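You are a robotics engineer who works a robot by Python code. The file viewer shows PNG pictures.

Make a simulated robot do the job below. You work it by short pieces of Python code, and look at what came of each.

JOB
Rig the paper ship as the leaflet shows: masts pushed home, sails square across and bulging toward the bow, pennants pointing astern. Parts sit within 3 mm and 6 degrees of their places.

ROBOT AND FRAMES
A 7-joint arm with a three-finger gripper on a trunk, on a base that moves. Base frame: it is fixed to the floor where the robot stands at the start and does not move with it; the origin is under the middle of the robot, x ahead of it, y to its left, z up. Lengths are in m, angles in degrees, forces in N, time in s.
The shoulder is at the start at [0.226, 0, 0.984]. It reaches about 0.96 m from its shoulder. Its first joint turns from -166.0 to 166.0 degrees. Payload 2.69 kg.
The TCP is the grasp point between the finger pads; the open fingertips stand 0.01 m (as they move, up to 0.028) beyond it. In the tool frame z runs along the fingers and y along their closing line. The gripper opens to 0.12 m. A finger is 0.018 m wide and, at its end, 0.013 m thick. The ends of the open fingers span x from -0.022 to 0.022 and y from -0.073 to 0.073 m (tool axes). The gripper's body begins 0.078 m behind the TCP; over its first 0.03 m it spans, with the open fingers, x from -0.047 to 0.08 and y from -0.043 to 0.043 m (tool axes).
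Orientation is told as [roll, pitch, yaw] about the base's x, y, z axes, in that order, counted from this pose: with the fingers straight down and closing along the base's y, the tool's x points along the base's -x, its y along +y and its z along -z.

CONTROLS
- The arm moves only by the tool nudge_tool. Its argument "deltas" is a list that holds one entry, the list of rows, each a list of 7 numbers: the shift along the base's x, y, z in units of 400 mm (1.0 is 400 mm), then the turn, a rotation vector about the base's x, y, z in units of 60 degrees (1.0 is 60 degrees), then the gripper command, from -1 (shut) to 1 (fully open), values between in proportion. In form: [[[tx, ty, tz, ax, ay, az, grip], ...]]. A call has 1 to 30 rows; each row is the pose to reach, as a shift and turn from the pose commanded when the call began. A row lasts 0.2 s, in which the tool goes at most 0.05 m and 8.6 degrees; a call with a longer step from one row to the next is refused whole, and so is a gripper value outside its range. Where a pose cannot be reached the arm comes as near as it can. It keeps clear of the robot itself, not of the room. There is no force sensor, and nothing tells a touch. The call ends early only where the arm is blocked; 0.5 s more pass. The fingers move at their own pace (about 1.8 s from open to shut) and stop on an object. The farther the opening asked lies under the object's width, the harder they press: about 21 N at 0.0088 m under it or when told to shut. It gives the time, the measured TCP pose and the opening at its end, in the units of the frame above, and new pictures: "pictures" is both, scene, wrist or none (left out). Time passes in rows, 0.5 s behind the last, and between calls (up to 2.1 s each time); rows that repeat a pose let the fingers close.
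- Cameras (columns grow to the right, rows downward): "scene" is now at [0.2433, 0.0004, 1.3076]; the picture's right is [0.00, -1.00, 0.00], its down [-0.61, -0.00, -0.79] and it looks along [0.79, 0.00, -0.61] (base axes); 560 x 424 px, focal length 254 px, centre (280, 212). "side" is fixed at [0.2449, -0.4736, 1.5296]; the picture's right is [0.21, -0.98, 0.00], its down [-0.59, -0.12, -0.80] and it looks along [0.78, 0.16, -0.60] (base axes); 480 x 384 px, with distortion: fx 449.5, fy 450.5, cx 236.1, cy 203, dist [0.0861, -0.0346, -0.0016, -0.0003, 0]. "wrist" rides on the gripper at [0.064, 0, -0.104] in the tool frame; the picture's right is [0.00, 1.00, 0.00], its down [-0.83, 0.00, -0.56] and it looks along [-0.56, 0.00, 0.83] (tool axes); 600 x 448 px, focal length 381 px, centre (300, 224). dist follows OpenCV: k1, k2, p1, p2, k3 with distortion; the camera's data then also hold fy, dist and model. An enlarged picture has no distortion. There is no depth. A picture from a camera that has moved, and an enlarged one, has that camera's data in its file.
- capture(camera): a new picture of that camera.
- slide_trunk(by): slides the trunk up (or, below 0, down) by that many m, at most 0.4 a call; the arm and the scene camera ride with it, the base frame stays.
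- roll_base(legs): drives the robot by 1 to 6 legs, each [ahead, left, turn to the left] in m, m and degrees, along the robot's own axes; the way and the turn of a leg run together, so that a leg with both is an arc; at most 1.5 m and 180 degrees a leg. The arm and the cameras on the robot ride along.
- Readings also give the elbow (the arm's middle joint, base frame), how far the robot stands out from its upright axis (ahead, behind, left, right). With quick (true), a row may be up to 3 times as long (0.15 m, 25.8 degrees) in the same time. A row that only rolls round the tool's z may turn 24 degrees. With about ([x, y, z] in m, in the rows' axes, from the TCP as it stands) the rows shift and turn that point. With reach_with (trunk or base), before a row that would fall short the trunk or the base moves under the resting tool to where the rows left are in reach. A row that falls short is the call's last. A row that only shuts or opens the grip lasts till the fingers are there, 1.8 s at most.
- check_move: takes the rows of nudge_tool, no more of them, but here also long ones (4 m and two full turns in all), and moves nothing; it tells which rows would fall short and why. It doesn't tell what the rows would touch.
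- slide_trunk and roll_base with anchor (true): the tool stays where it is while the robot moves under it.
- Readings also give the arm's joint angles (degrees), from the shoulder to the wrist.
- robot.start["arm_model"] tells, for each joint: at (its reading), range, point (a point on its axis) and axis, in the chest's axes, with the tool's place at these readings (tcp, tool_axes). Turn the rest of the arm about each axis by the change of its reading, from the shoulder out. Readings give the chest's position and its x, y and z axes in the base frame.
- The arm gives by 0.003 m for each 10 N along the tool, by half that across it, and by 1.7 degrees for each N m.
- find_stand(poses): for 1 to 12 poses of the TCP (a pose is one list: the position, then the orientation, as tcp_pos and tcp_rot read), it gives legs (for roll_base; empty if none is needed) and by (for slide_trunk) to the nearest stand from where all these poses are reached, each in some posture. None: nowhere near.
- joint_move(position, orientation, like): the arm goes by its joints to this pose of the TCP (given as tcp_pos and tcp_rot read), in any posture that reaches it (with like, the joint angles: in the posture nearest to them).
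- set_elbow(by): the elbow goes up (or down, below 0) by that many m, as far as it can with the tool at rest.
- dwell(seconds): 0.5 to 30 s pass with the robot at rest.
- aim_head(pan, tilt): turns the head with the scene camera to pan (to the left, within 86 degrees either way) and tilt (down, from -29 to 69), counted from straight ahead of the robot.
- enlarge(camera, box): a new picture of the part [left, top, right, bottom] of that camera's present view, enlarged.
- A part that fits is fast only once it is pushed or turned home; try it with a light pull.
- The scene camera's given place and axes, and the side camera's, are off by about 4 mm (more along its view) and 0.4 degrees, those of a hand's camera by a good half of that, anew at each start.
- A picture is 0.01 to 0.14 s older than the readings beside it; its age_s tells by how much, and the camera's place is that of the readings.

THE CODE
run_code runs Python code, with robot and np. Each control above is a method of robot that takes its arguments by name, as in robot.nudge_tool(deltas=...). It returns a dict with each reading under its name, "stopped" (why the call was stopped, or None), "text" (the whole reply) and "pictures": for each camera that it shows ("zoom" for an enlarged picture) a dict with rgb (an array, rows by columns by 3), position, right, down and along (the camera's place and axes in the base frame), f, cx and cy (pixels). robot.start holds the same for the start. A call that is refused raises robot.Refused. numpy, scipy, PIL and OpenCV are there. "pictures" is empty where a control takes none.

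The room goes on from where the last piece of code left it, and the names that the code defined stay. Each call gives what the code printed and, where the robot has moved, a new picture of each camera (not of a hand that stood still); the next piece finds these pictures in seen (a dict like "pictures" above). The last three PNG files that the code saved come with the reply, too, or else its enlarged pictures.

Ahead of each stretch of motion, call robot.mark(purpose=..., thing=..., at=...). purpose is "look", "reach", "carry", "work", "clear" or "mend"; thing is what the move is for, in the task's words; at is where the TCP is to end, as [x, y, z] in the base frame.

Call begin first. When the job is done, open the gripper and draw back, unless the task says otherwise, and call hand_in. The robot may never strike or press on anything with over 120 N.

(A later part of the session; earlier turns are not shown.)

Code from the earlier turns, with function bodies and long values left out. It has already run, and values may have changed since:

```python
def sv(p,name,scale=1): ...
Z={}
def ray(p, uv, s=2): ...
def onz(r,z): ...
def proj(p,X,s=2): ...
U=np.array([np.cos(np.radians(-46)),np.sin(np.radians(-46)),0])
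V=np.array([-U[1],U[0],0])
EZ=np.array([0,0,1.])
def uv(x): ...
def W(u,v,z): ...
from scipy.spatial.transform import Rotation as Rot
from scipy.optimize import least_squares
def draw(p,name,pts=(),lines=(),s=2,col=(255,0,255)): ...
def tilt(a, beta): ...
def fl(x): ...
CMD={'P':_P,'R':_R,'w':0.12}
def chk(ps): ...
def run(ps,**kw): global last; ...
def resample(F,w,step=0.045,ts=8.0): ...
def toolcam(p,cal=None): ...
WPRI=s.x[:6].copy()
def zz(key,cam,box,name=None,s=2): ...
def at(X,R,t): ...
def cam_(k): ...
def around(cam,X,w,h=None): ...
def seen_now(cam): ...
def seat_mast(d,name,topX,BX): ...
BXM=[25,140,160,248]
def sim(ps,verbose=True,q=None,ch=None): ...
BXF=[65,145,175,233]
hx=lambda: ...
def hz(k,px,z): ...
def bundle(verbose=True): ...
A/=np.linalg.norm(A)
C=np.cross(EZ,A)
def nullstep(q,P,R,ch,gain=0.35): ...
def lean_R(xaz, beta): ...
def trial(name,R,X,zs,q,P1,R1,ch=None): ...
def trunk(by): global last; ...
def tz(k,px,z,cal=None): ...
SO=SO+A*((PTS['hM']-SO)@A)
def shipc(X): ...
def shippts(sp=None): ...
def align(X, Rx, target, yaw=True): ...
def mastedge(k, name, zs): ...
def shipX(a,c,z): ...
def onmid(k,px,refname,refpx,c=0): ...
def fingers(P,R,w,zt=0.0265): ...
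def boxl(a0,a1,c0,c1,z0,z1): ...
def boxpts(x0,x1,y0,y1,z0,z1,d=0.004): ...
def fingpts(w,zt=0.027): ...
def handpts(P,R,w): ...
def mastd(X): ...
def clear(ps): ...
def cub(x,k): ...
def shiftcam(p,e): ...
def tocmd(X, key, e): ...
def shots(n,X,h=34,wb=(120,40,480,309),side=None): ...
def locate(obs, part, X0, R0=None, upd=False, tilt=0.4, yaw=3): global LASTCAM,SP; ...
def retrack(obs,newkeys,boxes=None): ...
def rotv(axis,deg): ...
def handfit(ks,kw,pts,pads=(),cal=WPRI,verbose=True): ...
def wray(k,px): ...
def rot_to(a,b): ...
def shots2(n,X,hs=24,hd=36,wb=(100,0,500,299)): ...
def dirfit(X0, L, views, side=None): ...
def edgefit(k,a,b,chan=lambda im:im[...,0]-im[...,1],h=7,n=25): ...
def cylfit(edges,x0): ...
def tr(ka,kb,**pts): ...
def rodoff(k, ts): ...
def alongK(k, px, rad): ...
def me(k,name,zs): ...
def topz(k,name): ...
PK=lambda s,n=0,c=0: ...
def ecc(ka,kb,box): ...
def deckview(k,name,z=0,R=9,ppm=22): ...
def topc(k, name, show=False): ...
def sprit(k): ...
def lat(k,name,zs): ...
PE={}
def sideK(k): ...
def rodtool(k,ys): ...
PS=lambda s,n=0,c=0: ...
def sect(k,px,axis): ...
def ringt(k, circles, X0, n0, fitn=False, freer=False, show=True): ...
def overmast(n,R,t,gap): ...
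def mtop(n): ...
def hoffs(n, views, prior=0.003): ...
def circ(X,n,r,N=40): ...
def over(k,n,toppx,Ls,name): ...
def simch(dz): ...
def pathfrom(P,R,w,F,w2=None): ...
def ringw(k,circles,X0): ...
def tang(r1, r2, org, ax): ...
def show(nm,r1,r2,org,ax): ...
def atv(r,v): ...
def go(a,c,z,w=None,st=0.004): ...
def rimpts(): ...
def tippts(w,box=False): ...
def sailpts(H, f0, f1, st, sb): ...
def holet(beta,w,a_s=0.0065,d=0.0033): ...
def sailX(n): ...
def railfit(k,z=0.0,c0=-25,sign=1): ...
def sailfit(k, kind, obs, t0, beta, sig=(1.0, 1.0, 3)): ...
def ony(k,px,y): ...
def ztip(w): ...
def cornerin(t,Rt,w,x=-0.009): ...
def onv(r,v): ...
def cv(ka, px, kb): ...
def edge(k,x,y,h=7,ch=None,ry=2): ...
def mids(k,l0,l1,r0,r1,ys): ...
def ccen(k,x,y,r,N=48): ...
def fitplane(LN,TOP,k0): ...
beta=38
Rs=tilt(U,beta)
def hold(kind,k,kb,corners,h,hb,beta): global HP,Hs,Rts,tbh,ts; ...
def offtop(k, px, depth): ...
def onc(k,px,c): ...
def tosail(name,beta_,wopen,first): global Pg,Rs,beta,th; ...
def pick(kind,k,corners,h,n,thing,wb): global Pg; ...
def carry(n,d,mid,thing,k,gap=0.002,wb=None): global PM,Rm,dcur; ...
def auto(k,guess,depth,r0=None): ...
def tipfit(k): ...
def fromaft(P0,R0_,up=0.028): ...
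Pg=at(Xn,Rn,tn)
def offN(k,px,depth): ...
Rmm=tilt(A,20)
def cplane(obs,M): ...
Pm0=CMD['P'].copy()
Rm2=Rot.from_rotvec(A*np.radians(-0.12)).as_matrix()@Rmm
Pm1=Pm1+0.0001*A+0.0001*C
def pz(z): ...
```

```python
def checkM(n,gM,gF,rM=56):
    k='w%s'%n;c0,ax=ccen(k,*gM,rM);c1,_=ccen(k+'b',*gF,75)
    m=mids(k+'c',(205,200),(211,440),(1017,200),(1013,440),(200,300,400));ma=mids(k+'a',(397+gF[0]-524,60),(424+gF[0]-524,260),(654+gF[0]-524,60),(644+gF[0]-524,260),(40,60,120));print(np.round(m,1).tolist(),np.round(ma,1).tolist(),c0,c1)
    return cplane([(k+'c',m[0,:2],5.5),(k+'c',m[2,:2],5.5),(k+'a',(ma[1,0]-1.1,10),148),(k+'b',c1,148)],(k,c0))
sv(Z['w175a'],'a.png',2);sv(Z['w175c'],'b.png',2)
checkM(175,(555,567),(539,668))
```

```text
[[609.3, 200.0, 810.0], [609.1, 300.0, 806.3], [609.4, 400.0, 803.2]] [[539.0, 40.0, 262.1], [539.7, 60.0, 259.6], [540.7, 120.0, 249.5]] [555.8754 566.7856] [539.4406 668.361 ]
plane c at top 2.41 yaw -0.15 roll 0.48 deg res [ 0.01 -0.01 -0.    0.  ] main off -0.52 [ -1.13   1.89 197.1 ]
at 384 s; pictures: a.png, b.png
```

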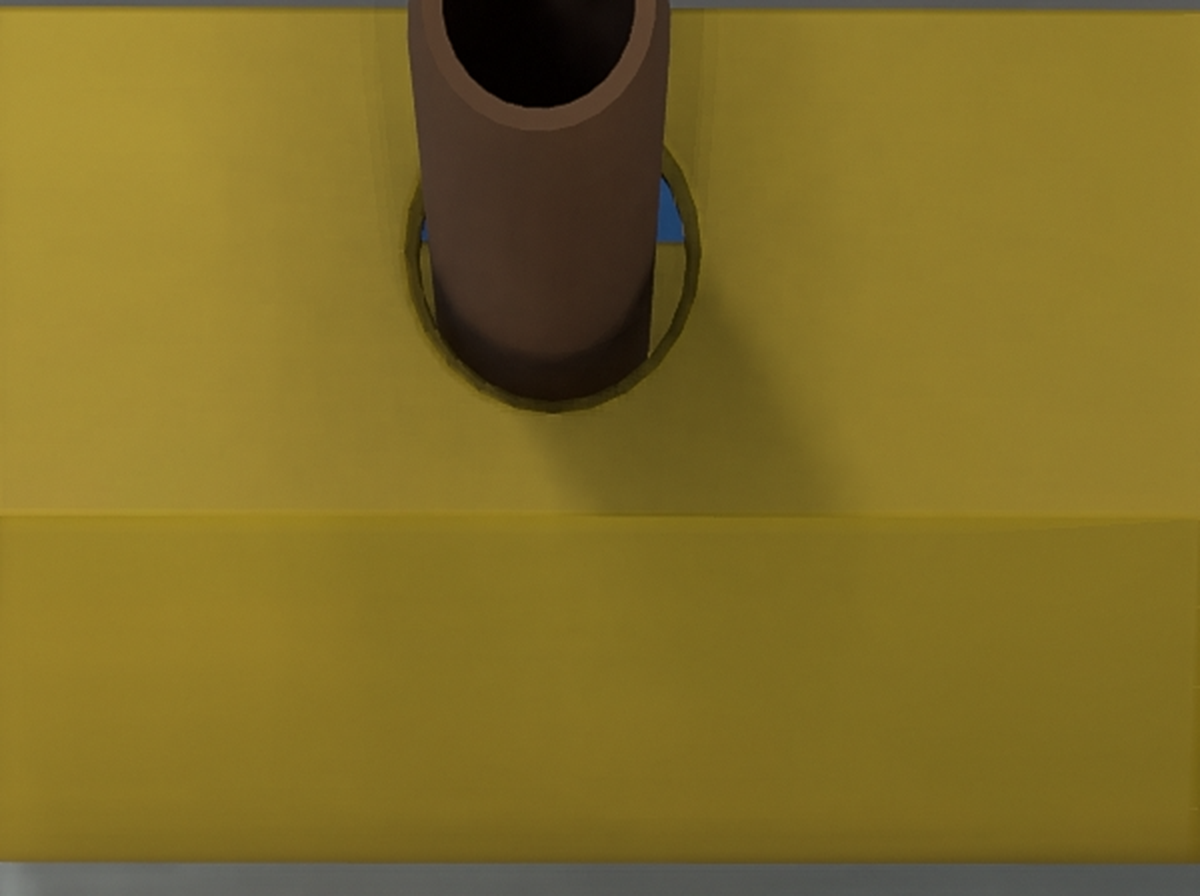

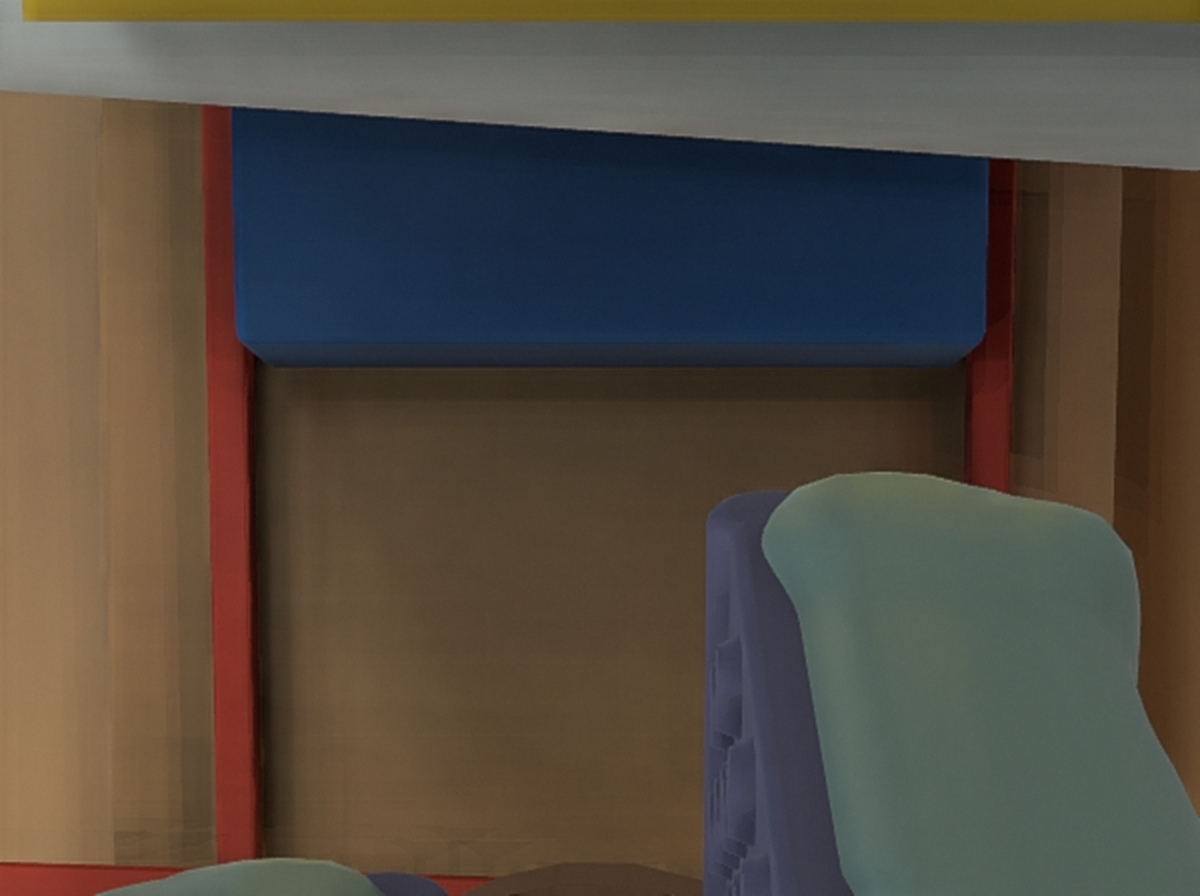

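```python
Pm1=Pm1+0.0004*C
run([(pz(z),Rm2,0.0) for z in (-6,-8)])
def wshots(n):
    zz('w%s'%n,'wrist',[200,110,400,259],'w%s.png'%n);zz('w%sb'%n,'wrist',[250,270,350,344],'w%sb.png'%n);zz('w%sa'%n,'wrist',[250,0,350,74]);zz('w%sc'%n,'wrist',[240,70,350,152])
wshots(176);zz('d176','side',BXM,'d176.png')
```

```text
t 384.4 tcp [0.3167 0.4717 1.0672] dev mm(u,v,z) [-0.4 -2.4  8. ] rot dev 0.41 w 0.0094 q [26.8, 111.6, -80.5, 67.4, 119.3, -90.5, 142.6] elbow [0.6133 0.1968 1.1746] chest z 1.0385 stopped None
at 384 s; pictures: scene, wrist, side, w176.png, w176b.png, d176.png
```

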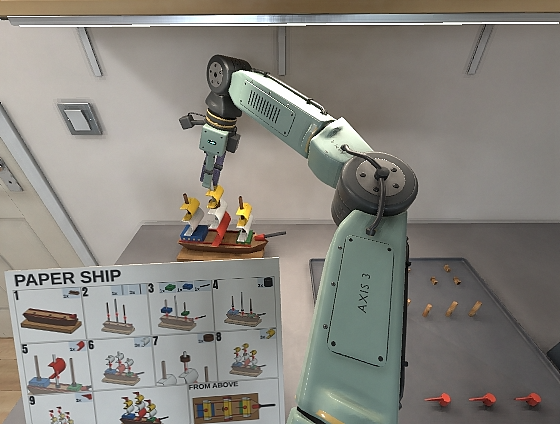

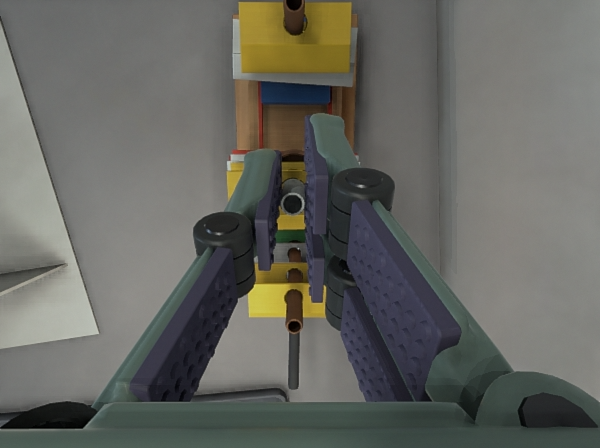

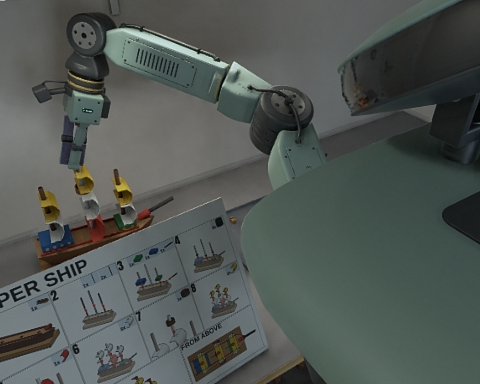

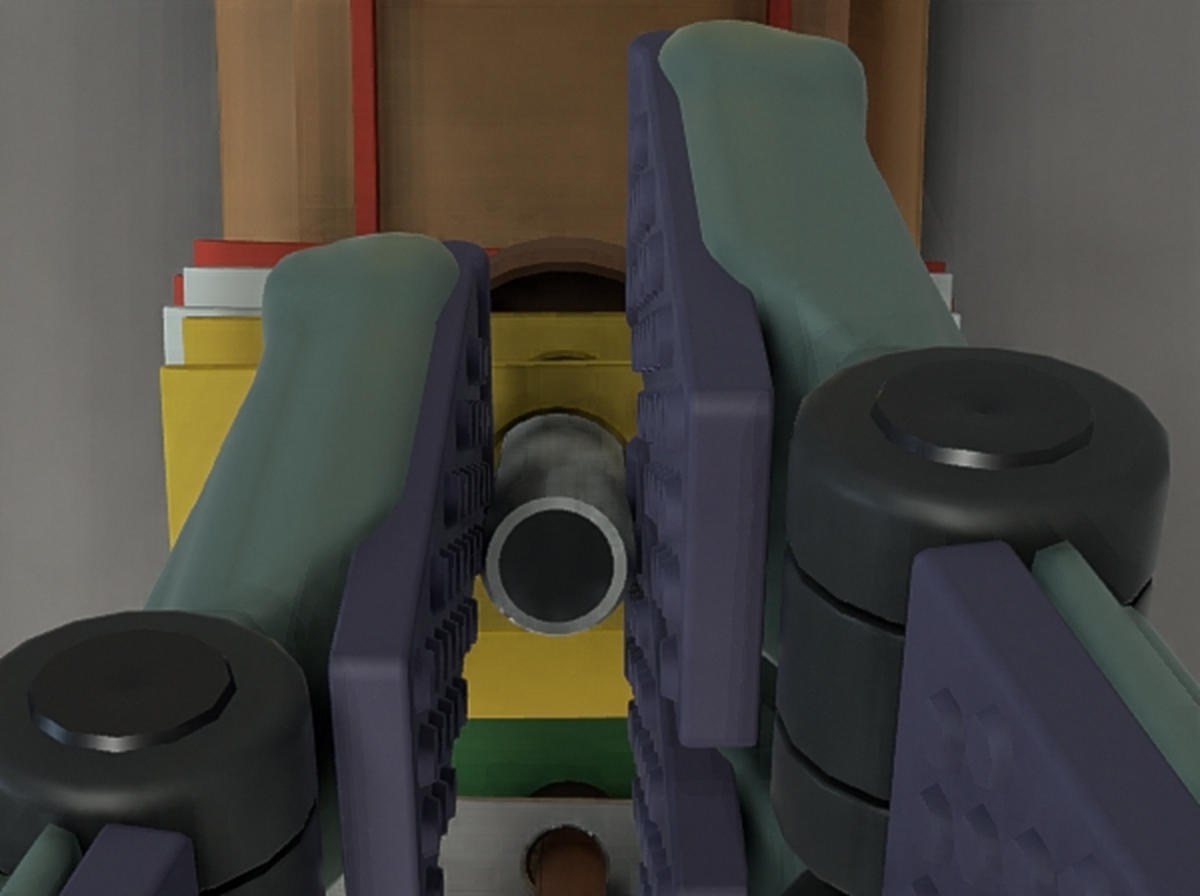

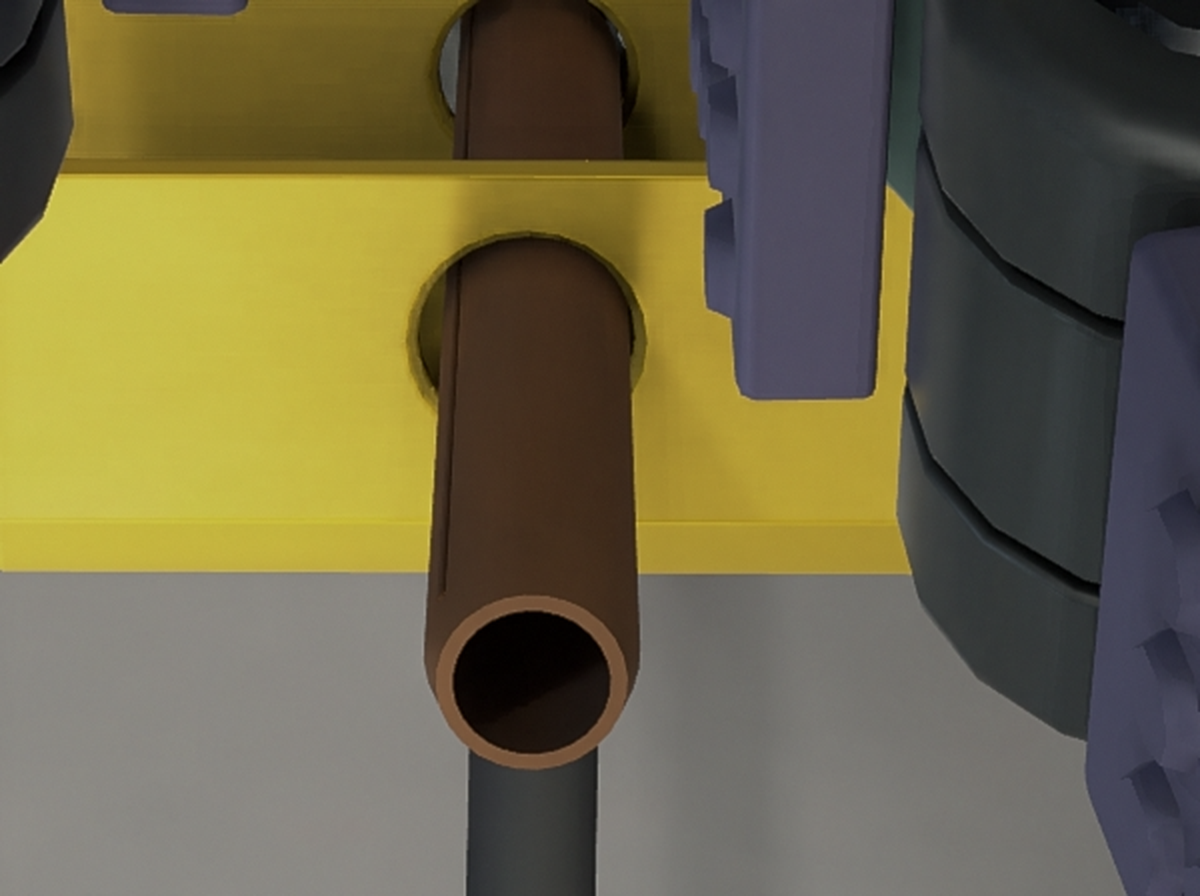

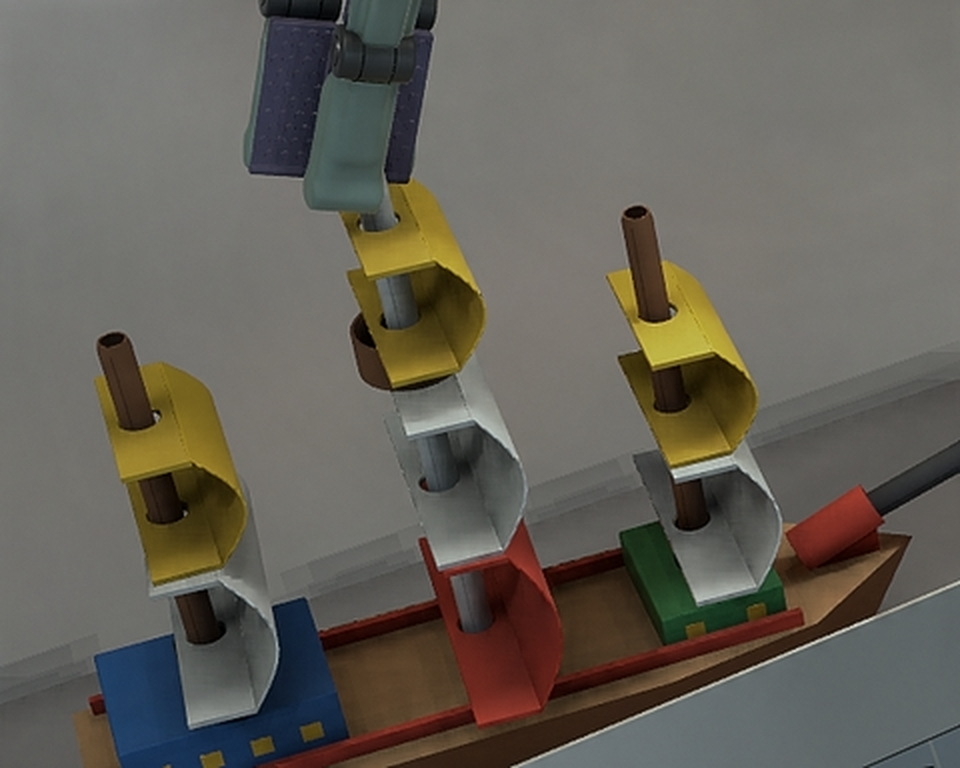

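```python
checkM(176,(556,566),(531,682))
Pr=Pm1-0.002*EZ+0.0000*A+0.0002*C
run([(Pm1-0.006*EZ-0.0006*A+0.0001*C,Rm2,0.0),(Pr,Rm2,0.0),(Pr,Rm2,0.022)])
wshots(177);zz('d177','side',BXM,'d177.png')
```

```text
[[605.9, 200.0, 814.7], [606.0, 300.0, 805.5], [609.2, 400.0, 808.7]] [[529.1, 40.0, 262.2], [529.0, 60.0, 261.9], [530.7, 120.0, 250.8]] [556.5066 565.9576] [531.7985 682.5025]
plane c at top 2.47 yaw -0.13 roll 0.39 deg res [ 0.12 -0.12 -0.01  0.01] main off -0.06 [ -2.78   2.42 197.1 ]
t 385.4 tcp [0.318  0.4732 1.0638] dev mm(u,v,z) [-0.4 -1.  -1.4] rot dev 0.07 w 0.0223 q [26.7, 111.4, -80.4, 67.1, 119.4, -90.9, 142.6] elbow [0.612  0.1971 1.1763] chest z 1.0373 stopped None
at 385 s; pictures: scene, wrist, side, w177.png, w177b.png, d177.png
```

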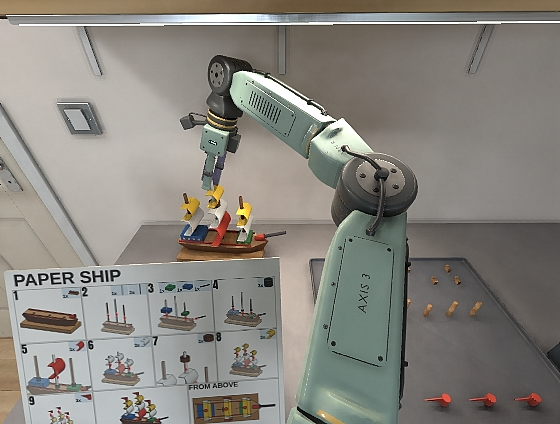

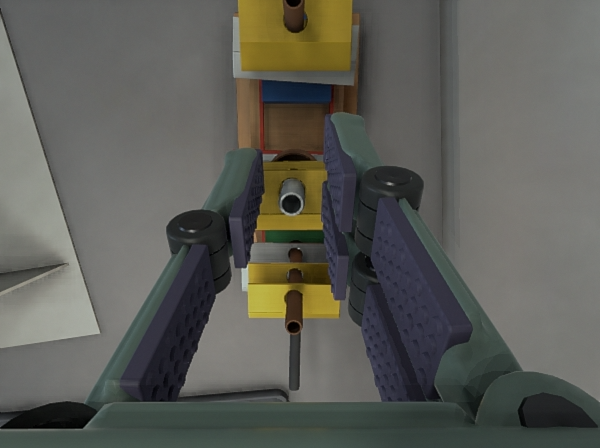

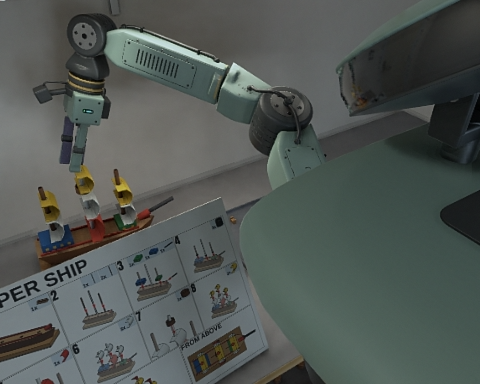

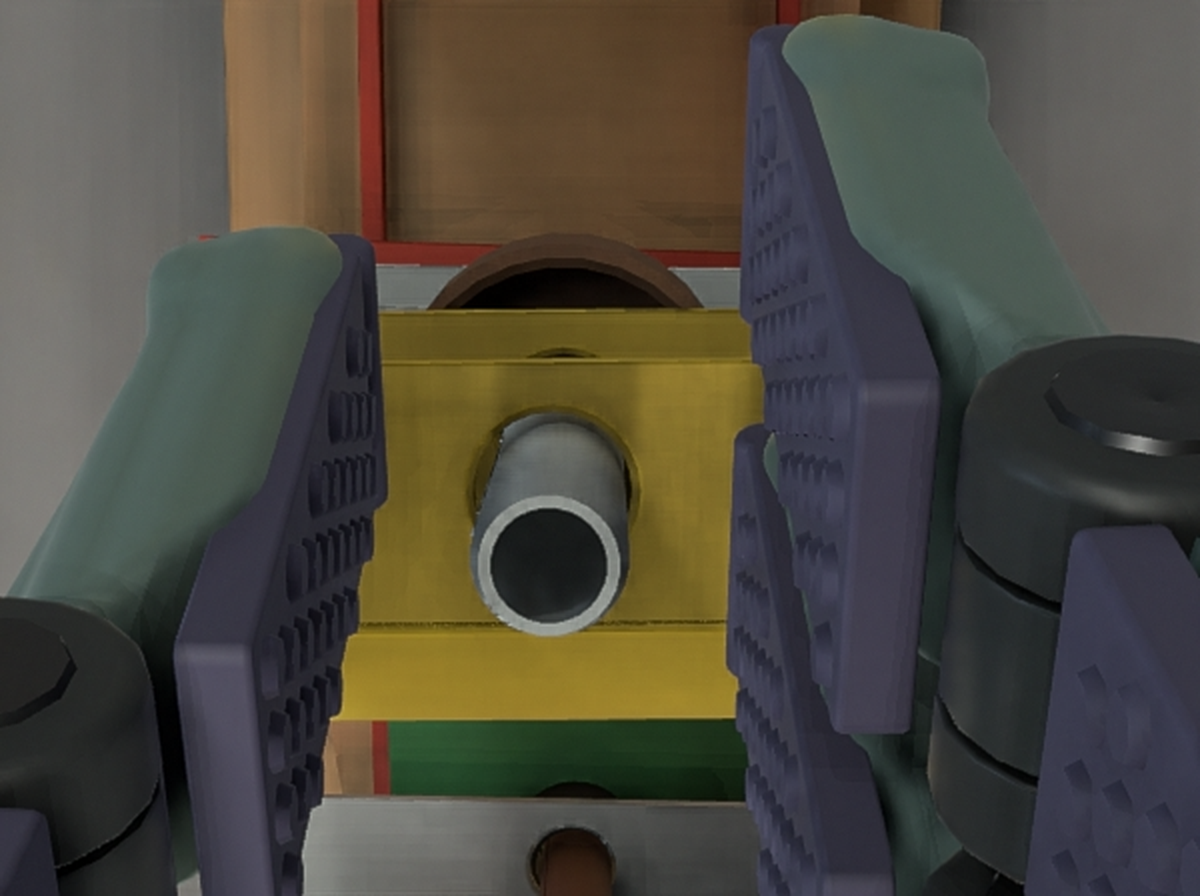

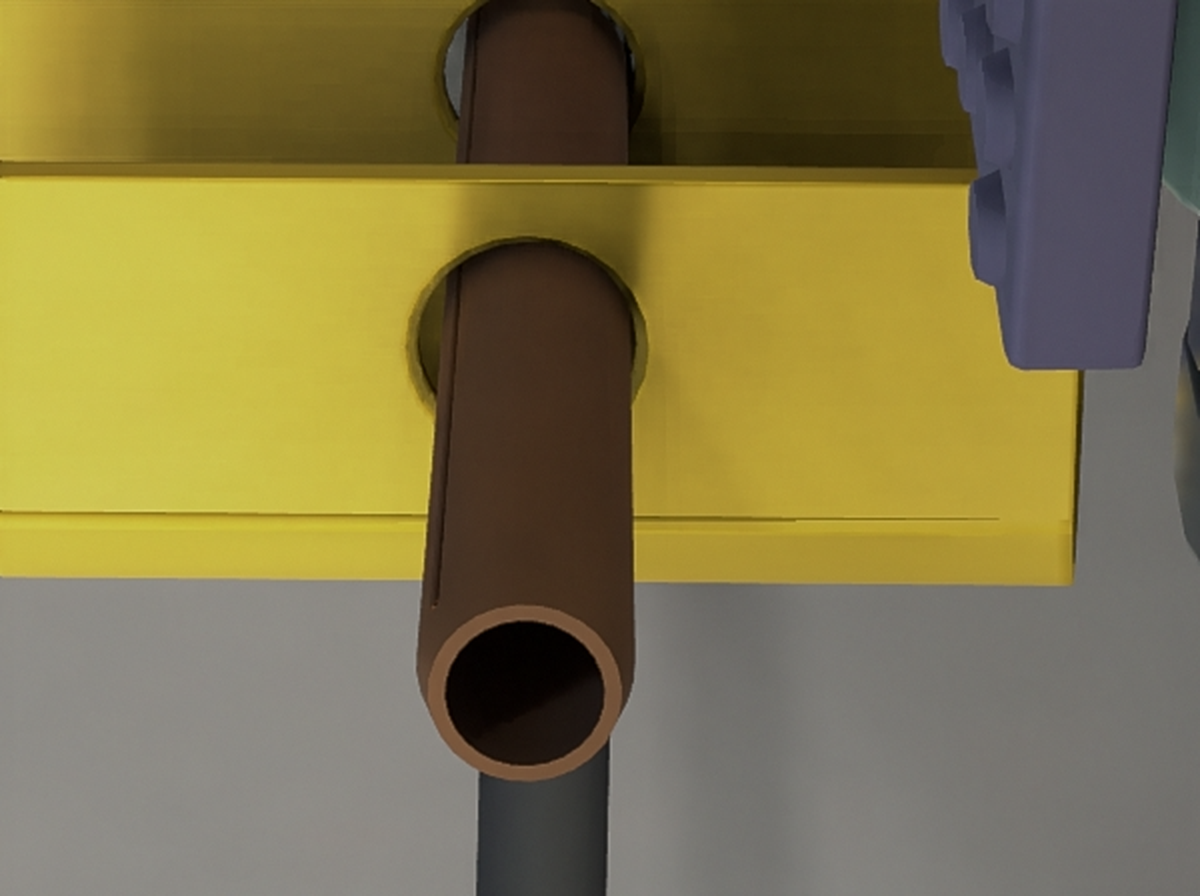

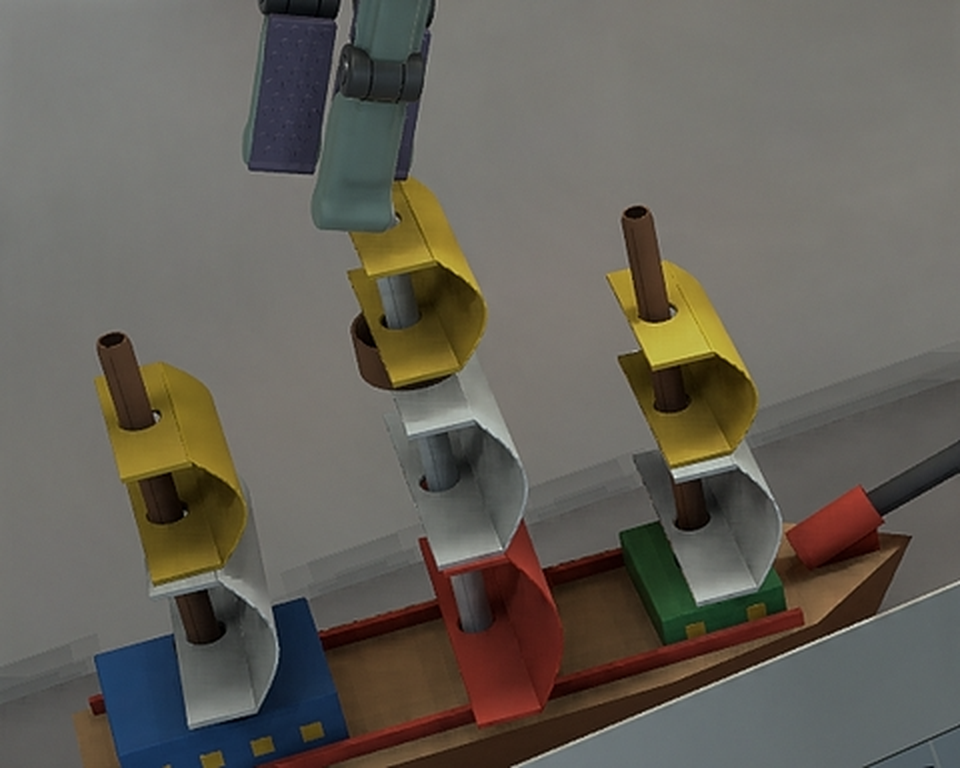

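```python
def redrail(k,y):
    im=Z[k]['rgb'].astype('f4');r=np.mean(im[int(y/2)-3:int(y/2)+4],0);q=(r[:,0]-r[:,1])/(r[:,0]+r[:,1]+1)
    idx=np.where(q>0.38)[0];l,r_=idx[0],idx[-1]
    f=lambda i0,sg:(lambda lo,hi,xs:xs[0]+np.sum(np.clip((q[xs]-(lo if sg<0 else hi))/((hi-lo) if sg<0 else (lo-hi)),0,1)))(q[i0-6*sg-1:i0-6*sg+2].mean(),q[i0+6*sg-1:i0+6*sg+2].mean(),np.arange(i0-4,i0+5))
    return f(l,1)*2,f(r_,-1)*2
for n in (172,175,176,177):
    print(n,[np.round(np.mean(redrail('w%dc'%n,y)),1) for y in (200,260,380,420)],np.round(redrail('w%dc'%n,400),1))
def checkM(n,gM,gF,gA,rM=56):
    k='w%s'%n;c0,ax=ccen(k,*gM,rM);c1,_=ccen(k+'b',*gF,75)
    m=[(np.mean([np.mean(redrail(k+'c',y+d)) for d in (-14,0,14)]),y) for y in (240,400)];ma=mids(k+'a',(397+gA-524,60),(424+gA-524,260),(654+gA-524,60),(644+gA-524,260),(40,60,120));print(np.round(m,1).tolist(),np.round(ma,1).tolist(),c0,c1)
    return cplane([(k+'c',m[0],5.5),(k+'c',m[1],5.5),(k+'a',(ma[1,0]-1.1,10),148),(k+'b',c1,148)],(k,c0))
checkM(172,(552,565),(524,663),524);checkM(175,(555,567),(539,668),538);checkM(176,(556,566),(531,682),528)
sv(Z['w177a'],'a.png',2)
```

```text
172 [np.float64(609.4), np.float64(609.5), np.float64(610.8), np.float64(610.4)] [ 207.7 1013.4]
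175 [np.float64(609.2), np.float64(609.0), np.float64(610.0), np.float64(610.4)] [ 207.5 1012.6]
176 [np.float64(601.5), np.float64(601.8), np.float64(603.0), np.float64(603.0)] [ 200.1 1005.3]
177 [np.float64(616.0), np.float64(616.4), np.float64(616.8), np.float64(617.7)] [ 211.9 1022.9]
[[609.3, 240.0], [610.5, 400.0]] [[524.9, 40.0, 261.9], [525.2, 60.0, 258.0], [527.9, 120.0, 248.0]] [552.6893 565.444 ] [523.9191 662.8002]
plane c at top 1.31 yaw -0.21 roll 0.13 deg res [ 0.05 -0.05 -0.    0.  ] main off 0.04 [  0.15   1.36 197.1 ]
[[608.8, 240.0], [610.1, 400.0]] [[539.0, 40.0, 262.1], [539.7, 60.0, 259.6], [540.7, 120.0, 249.5]] [555.8754 566.7856] [539.4406 668.361 ]
plane c at top 2.41 yaw -0.15 roll 0.48 deg res [ 0.05 -0.05 -0.    0.  ] main off -0.52 [ -1.13   1.89 197.1 ]
[[601.4, 240.0], [602.8, 400.0]] [[529.1, 40.0, 262.2], [529.0, 60.0, 261.9], [530.1, 120.0, 252.0]] [556.5066 565.9576] [531.7985 682.5025]
plane c at top 2.60 yaw -0.13 roll 0.55 deg res [ 0.05 -0.05 -0.    0.  ] main off -0.19 [ -2.78   2.42 197.1 ]
at 385 s; pictures: a.png
```

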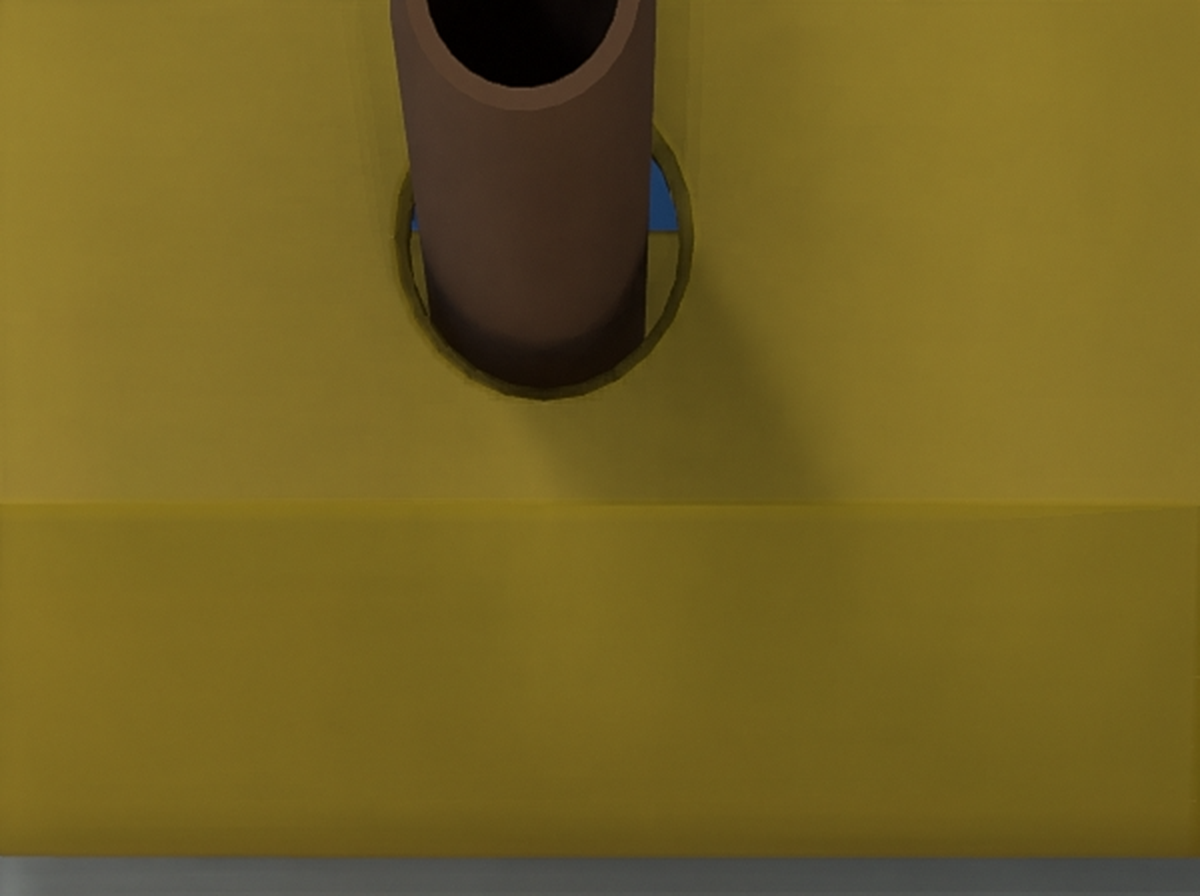

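```python
checkM(177,(549,565),(525,693),524,57)
# fore-and-aft place of the main top between the two other tops
def apos(n,gM,gF,rM):
    k='w%s'%n;c0,ax=ccen(k,*gM,rM);c1,_=ccen(k+'b',*gF,75)
    im=Z[k+'a']['rgb'].astype('f4').mean(2);xs=int(np.argmax([np.sum(im[:70,x]<20) for x in range(230,300)]))+230
    col=im[:80,255:270].mean(1);g=np.gradient(col);w_=np.maximum(g-0.4*g.max(),0);yA=2*(w_@np.arange(len(g))/w_.sum()+0.5)
    c=toolcam(Z[k],WPRI);P,R=Z[k]['cmd']
    def f(x):
        R_=Rot.from_rotvec(C*x[2]).as_matrix()@R;P_=P+x[0]*A+x[1]*EZ
        pr=lambda kk,X:proj(toolcam(Z[kk],WPRI),R_.T@(X-P_))
        ring=[pr(k,shipX(x[3]*1000,s*3.33,194.3))[0] for s in (1,-1)]
        return [pr(k+'a',shipX(-78.1+3.33,0,148))[1]-yA,pr(k+'b',shipX(72,0,148))[1]-c1[1],(pr(k,shipX(x[3]*1000,0,194.3))[1]-c0[1])*2,pr(k+'c',shipX(aC,0,0))[1]-yC[n],(x[1]+0.003)/0.01]
    s=least_squares(f,[0,0,0,0],x_scale=0.001);print(n,round(yA,1),np.round(s.x*[1000,1000,57.3,1000],2),np.round(s.fun,2))
def cabedge(k):
    col=Z[k]['rgb'].astype('f4')[150:210,200:330].mean(1);q=col[:,0]-col[:,2];g=np.gradient(q);w_=np.maximum(g-0.4*g.max(),0);return 2*(150+w_@np.arange(len(g))/w_.sum()+0.5)
yC={n:cabedge('w%dc'%n) for n in (172,175,176,177)};print(yC)
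aC=shipc(onz(wray('w172c',(610,yC[172])),SO[2]+0.0028))[0]*1000-0.3;print(aC)
apos(172,(552,565),(524,663),56);apos(175,(555,567),(539,668),56);apos(176,(556,566),(531,682),56);apos(177,(549,565),(525,693),57)
```

```text
[[616.4, 240.0], [617.3, 400.0]] [[524.7, 40.0, 262.4], [525.6, 60.0, 259.1], [528.3, 120.0, 248.7]] [548.8414 565.7107] [524.8896 693.3636]
plane c at top 2.10 yaw -0.20 roll 0.06 deg res [ 0.04 -0.04 -0.    0.  ] main off -0.04 [ -0.31   2.06 197.1 ]
{172: np.float64(361.1200677926538), 175: np.float64(359.4735050537649), 176: np.float64(377.96249232243304), 177: np.float64(365.1477569499862)}
-47.29176357647082
172 99.3 [ 0.29 -1.52  0.14  0.65] [-0.    0.   -0.   -0.    0.15]
175 106.6 [ 0.5   1.88 -0.03  0.26] [-0.    0.   -0.   -0.    0.49]
176 127.1 [ 1.06  6.49  0.28 -0.03] [-0.    0.01  0.   -0.    0.95]
177 87.4 [ 0.27 -1.66  0.23  0.14] [-0.    0.   -0.   -0.    0.13]
at 385 s; pictures: none, as the robot has not moved
```

```python
zz('sp1','scene',[415,370,485,423],'sp1.png');zz('sp2','scene',[485,368,558,423],'sp2.png')
print(Z['sp1']['position'],PE.keys() if len(PE)<80 else len(PE))
```

```text
[ 0.6662 -0.5243  1.3637] dict_keys([])
at 385 s; pictures: sp1.png, sp2.png
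```

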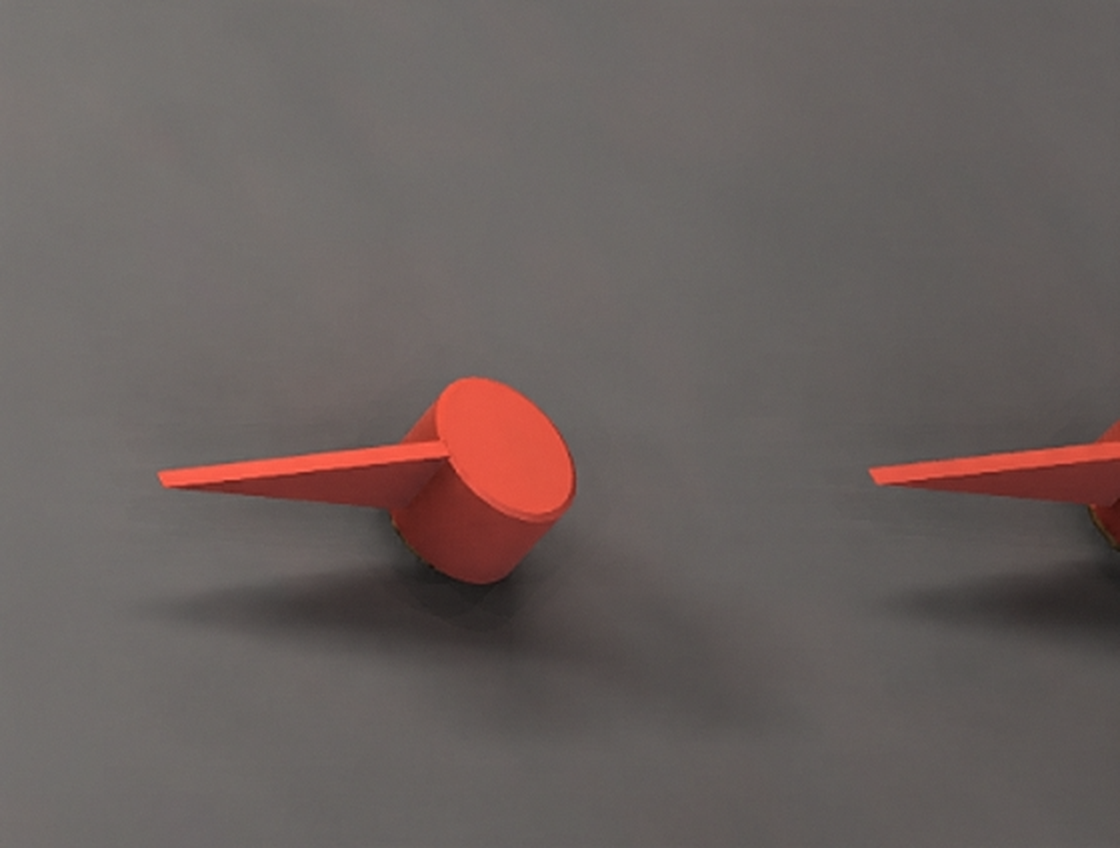

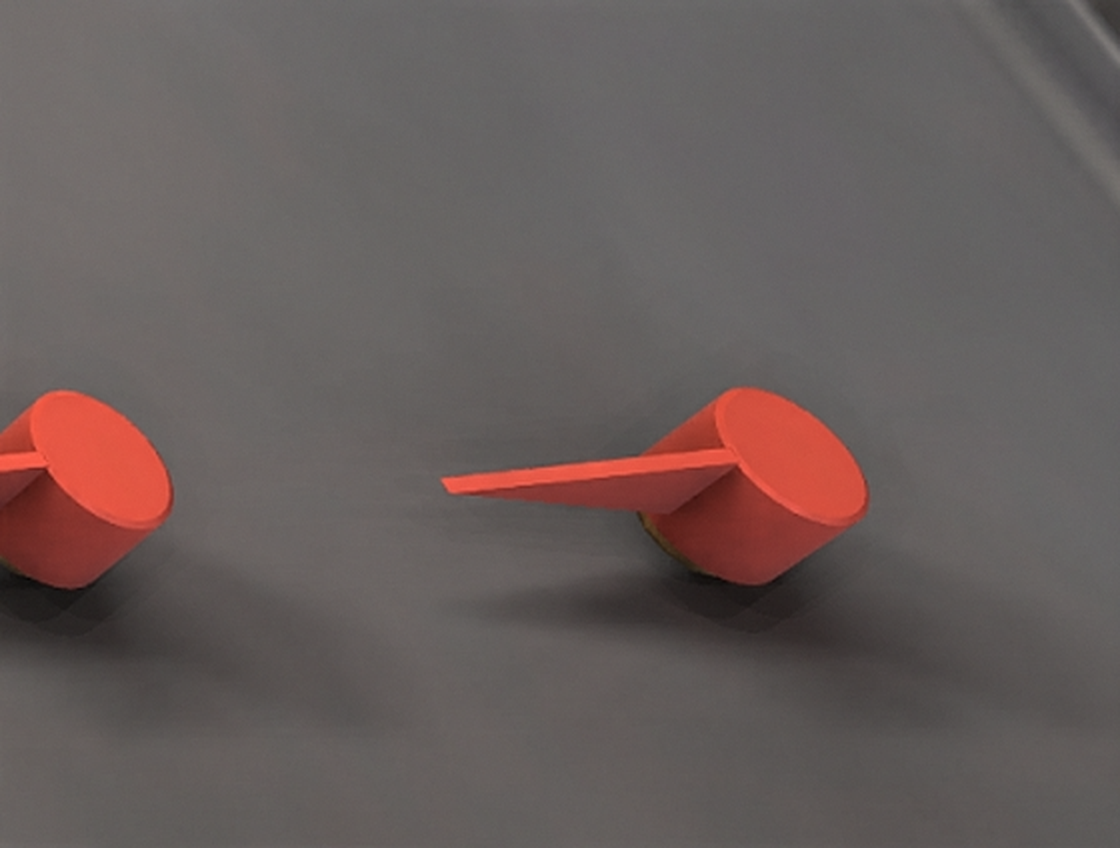

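```python
zz('f177','side',BXF);print(tipfit('f177'))
c1,c2=cam_('sp1'),cam_('sp2')
for c,top,lr,tip in ((c1,(505,447),((437,412),(575,480)),(162,478)),(c2,(101,457),((32,425),(172,490)),None),(c2,(791,456),((716,420),(868,490)),(447,485))):
    X=onz(ray(c,top),0.8295);print(np.round(uv(X)*1000,1),[np.round(uv(onz(ray(c,p),0.8295))*1000,1) for p in lr],tip and np.round(uv(onz(ray(c,tip),0.8225))*1000,1))
Xc=onz(ray(c1,(505,447)),0.8295)
draw(c1,'a.png',lines=[circ(Xc-z*EZ,EZ,0.0068) for z in (0.0005,0.018)])
PEN={1:W(0.7876,0.0788,0.8295),2:W(0.8675,0.079,0.8295),3:W(0.946,0.0792,0.8295)}
tP=np.array([-0.0046,-0.0003,0.0165])
def topen(i,b,first,hover=0.0):
    global Rs,Pg,beta
    beta=b;Rs=tilt(U,b);Pg=at(PEN[i]+np.array([0.0015,0.0005,0.001])@np.array([U,V,EZ]),Rs,tP);u=uv(Pg)[0]
    F=[(CMD['P'],CMD['R'])]+first+[(W(u-0.03,0.13,0.94),Rs),(Pg+0.035*EZ,Rs)]
    ps=resample(F,0.024)+[(Pg+z*EZ,Rs,0.024) for z in (0.015,0.005,0) if z>=hover]
    sim(ps);clear(ps);chk(ps);return ps
P0=CMD['P'].copy();sv_=dict(CMD);CMD.update(P=P0+0.028*EZ+0.004*A)
ps=topen(3,16,[(P0+0.03*EZ+0.06*A,Rm2),(P0+0.015*EZ+0.16*A-0.04*C,Rm2)])
print([np.round(uv(p[0]),3).tolist() for p in ps]);CMD.update(sv_)
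```

```text
[ 23.34  33.01 191.81]
[787.2  78.9 829.5] [array([781.4,  82.2, 829.5]), array([793.3,  75.8, 829.5])] [751.3  78.3 822.5]
[867.1  79.2 829.5] [array([861.3,  82.4, 829.5]), array([873.1,  76. , 829.5])] None
[946.8  79.2 829.5] [array([941. ,  82.7, 829.5]), array([952.9,  75.8, 829.5])] [910.4  78.7 822.5]
sim: n 21 q [115.  92. -87.  91. 107. -99.  68.] elbow [ 0.8372 -0.2357  1.0531] min elbow z 1.053 leaf 0.161 err 0.0000 wrist top 1.316 margin 9
hand: leaflet 0.147 masts mm {'A': np.float64(114.8), 'M': np.float64(28.8), 'F': np.float64(52.0)} lowest z 0.8156
every row is in reach
[[0.366, 0.469, 1.095], [0.406, 0.453, 1.091], [0.445, 0.433, 1.085], [0.483, 0.412, 1.077], [0.519, 0.389, 1.066], [0.555, 0.366, 1.055], [0.591, 0.343, 1.043], [0.626, 0.319, 1.032], [0.662, 0.296, 1.021], [0.698, 0.273, 1.009], [0.734, 0.25, 0.998], [0.769, 0.226, 0.987], [0.805, 0.203, 0.976], [0.841, 0.18, 0.964], [0.877, 0.157, 0.953], [0.912, 0.133, 0.942], [0.931, 0.107, 0.914], [0.948, 0.08, 0.883], [0.948, 0.08, 0.863], [0.948, 0.08, 0.853], [0.948, 0.08, 0.848]]
at 385 s; pictures: scene, wrist, side, a.png
```

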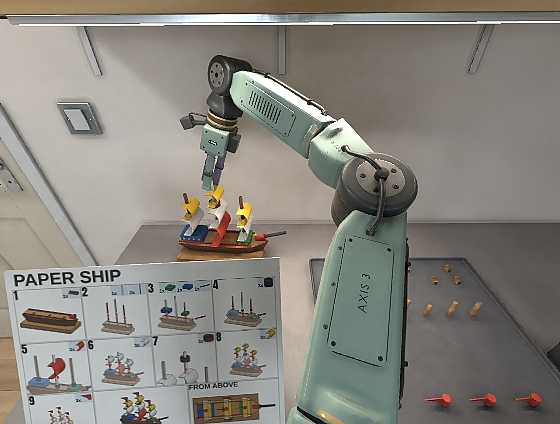

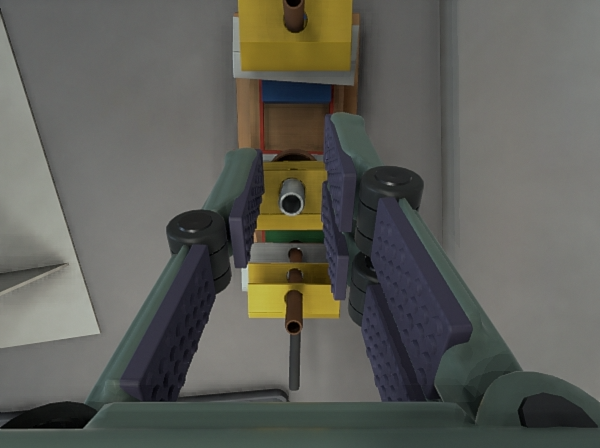

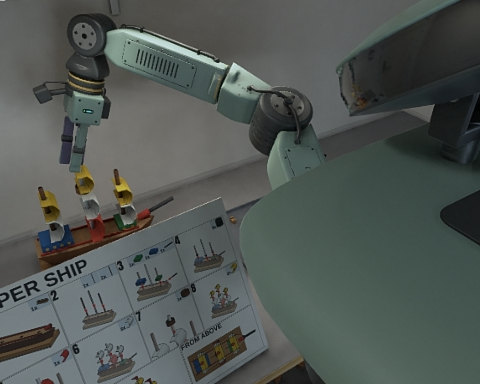

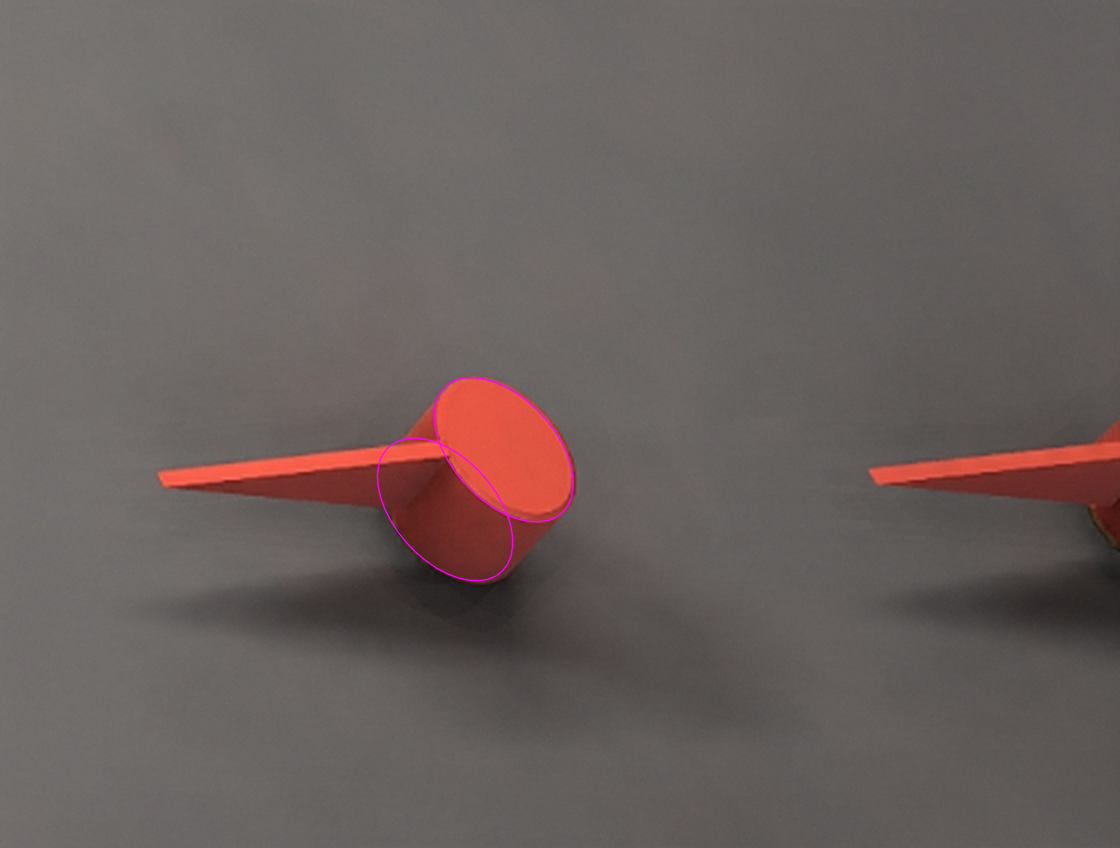

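```python
P0=CMD['P'].copy()
robot.mark(purpose='clear',thing='main mast',at=fl(P0+0.03*EZ+0.04*A))
run([(P0+0.014*EZ+0.001*A,Rm2,0.022),(P0+0.028*EZ+0.012*A,Rm2,0.022),(P0+0.029*EZ+0.045*A,Rm2,0.022)])
zz('d178','side',BXM,'d178.png');print([topc('d178',n) for n in 'AMF'])
for k in Z:
    if k[0]=='d' and Z[k].get('cam')=='side':
        try:
            r=topc(k,'M')
            if r and abs(Z[k]['f']-Z['d178']['f'])<1:print(k,r,end='; ')
        except Exception as e:pass
```

```text
t 386.5 tcp [0.3618 0.4688 1.0947] dev mm(u,v,z) [-1.5 -0.9  0.5] rot dev 0.18 w 0.0223 q [31.2, 113.4, -78.3, 66.2, 121.7, -94.4, 139.3] elbow [0.6357 0.1821 1.1874] chest z 1.0357 stopped None
[(-0.62, -0.04), (-0.67, -0.26), (-0.45, 0.4)]
da (1.55, 0.39); dc (0.01, 0.16); dd (-0.47, 0.17); de (1.67, 1.31); dg (2.57, 1.14); dh (-0.38, 0.8); di (0.26, 0.16); dj (-0.58, -0.26); dk (-0.58, -0.26); d103 (-0.62, -0.26); d128 (-0.63, -0.23); d134 (-0.64, -0.22); d146 (-0.64, -0.22); d150 (-0.47, -0.45); d151 (-0.29, -0.3); d153 (-0.27, -0.26); d155 (-0.3, -0.27); d157 (-0.28, -0.29); d158 (-0.28, -0.29); d159 (-0.28, -0.3); d161 (-0.3, -0.28); d164 (-0.27, -0.26); d165 (-0.27, -0.31); d171 (-0.71, -0.1); d178 (-0.67, -0.26);
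at 386 s; pictures: scene, wrist, side, d178.png
```

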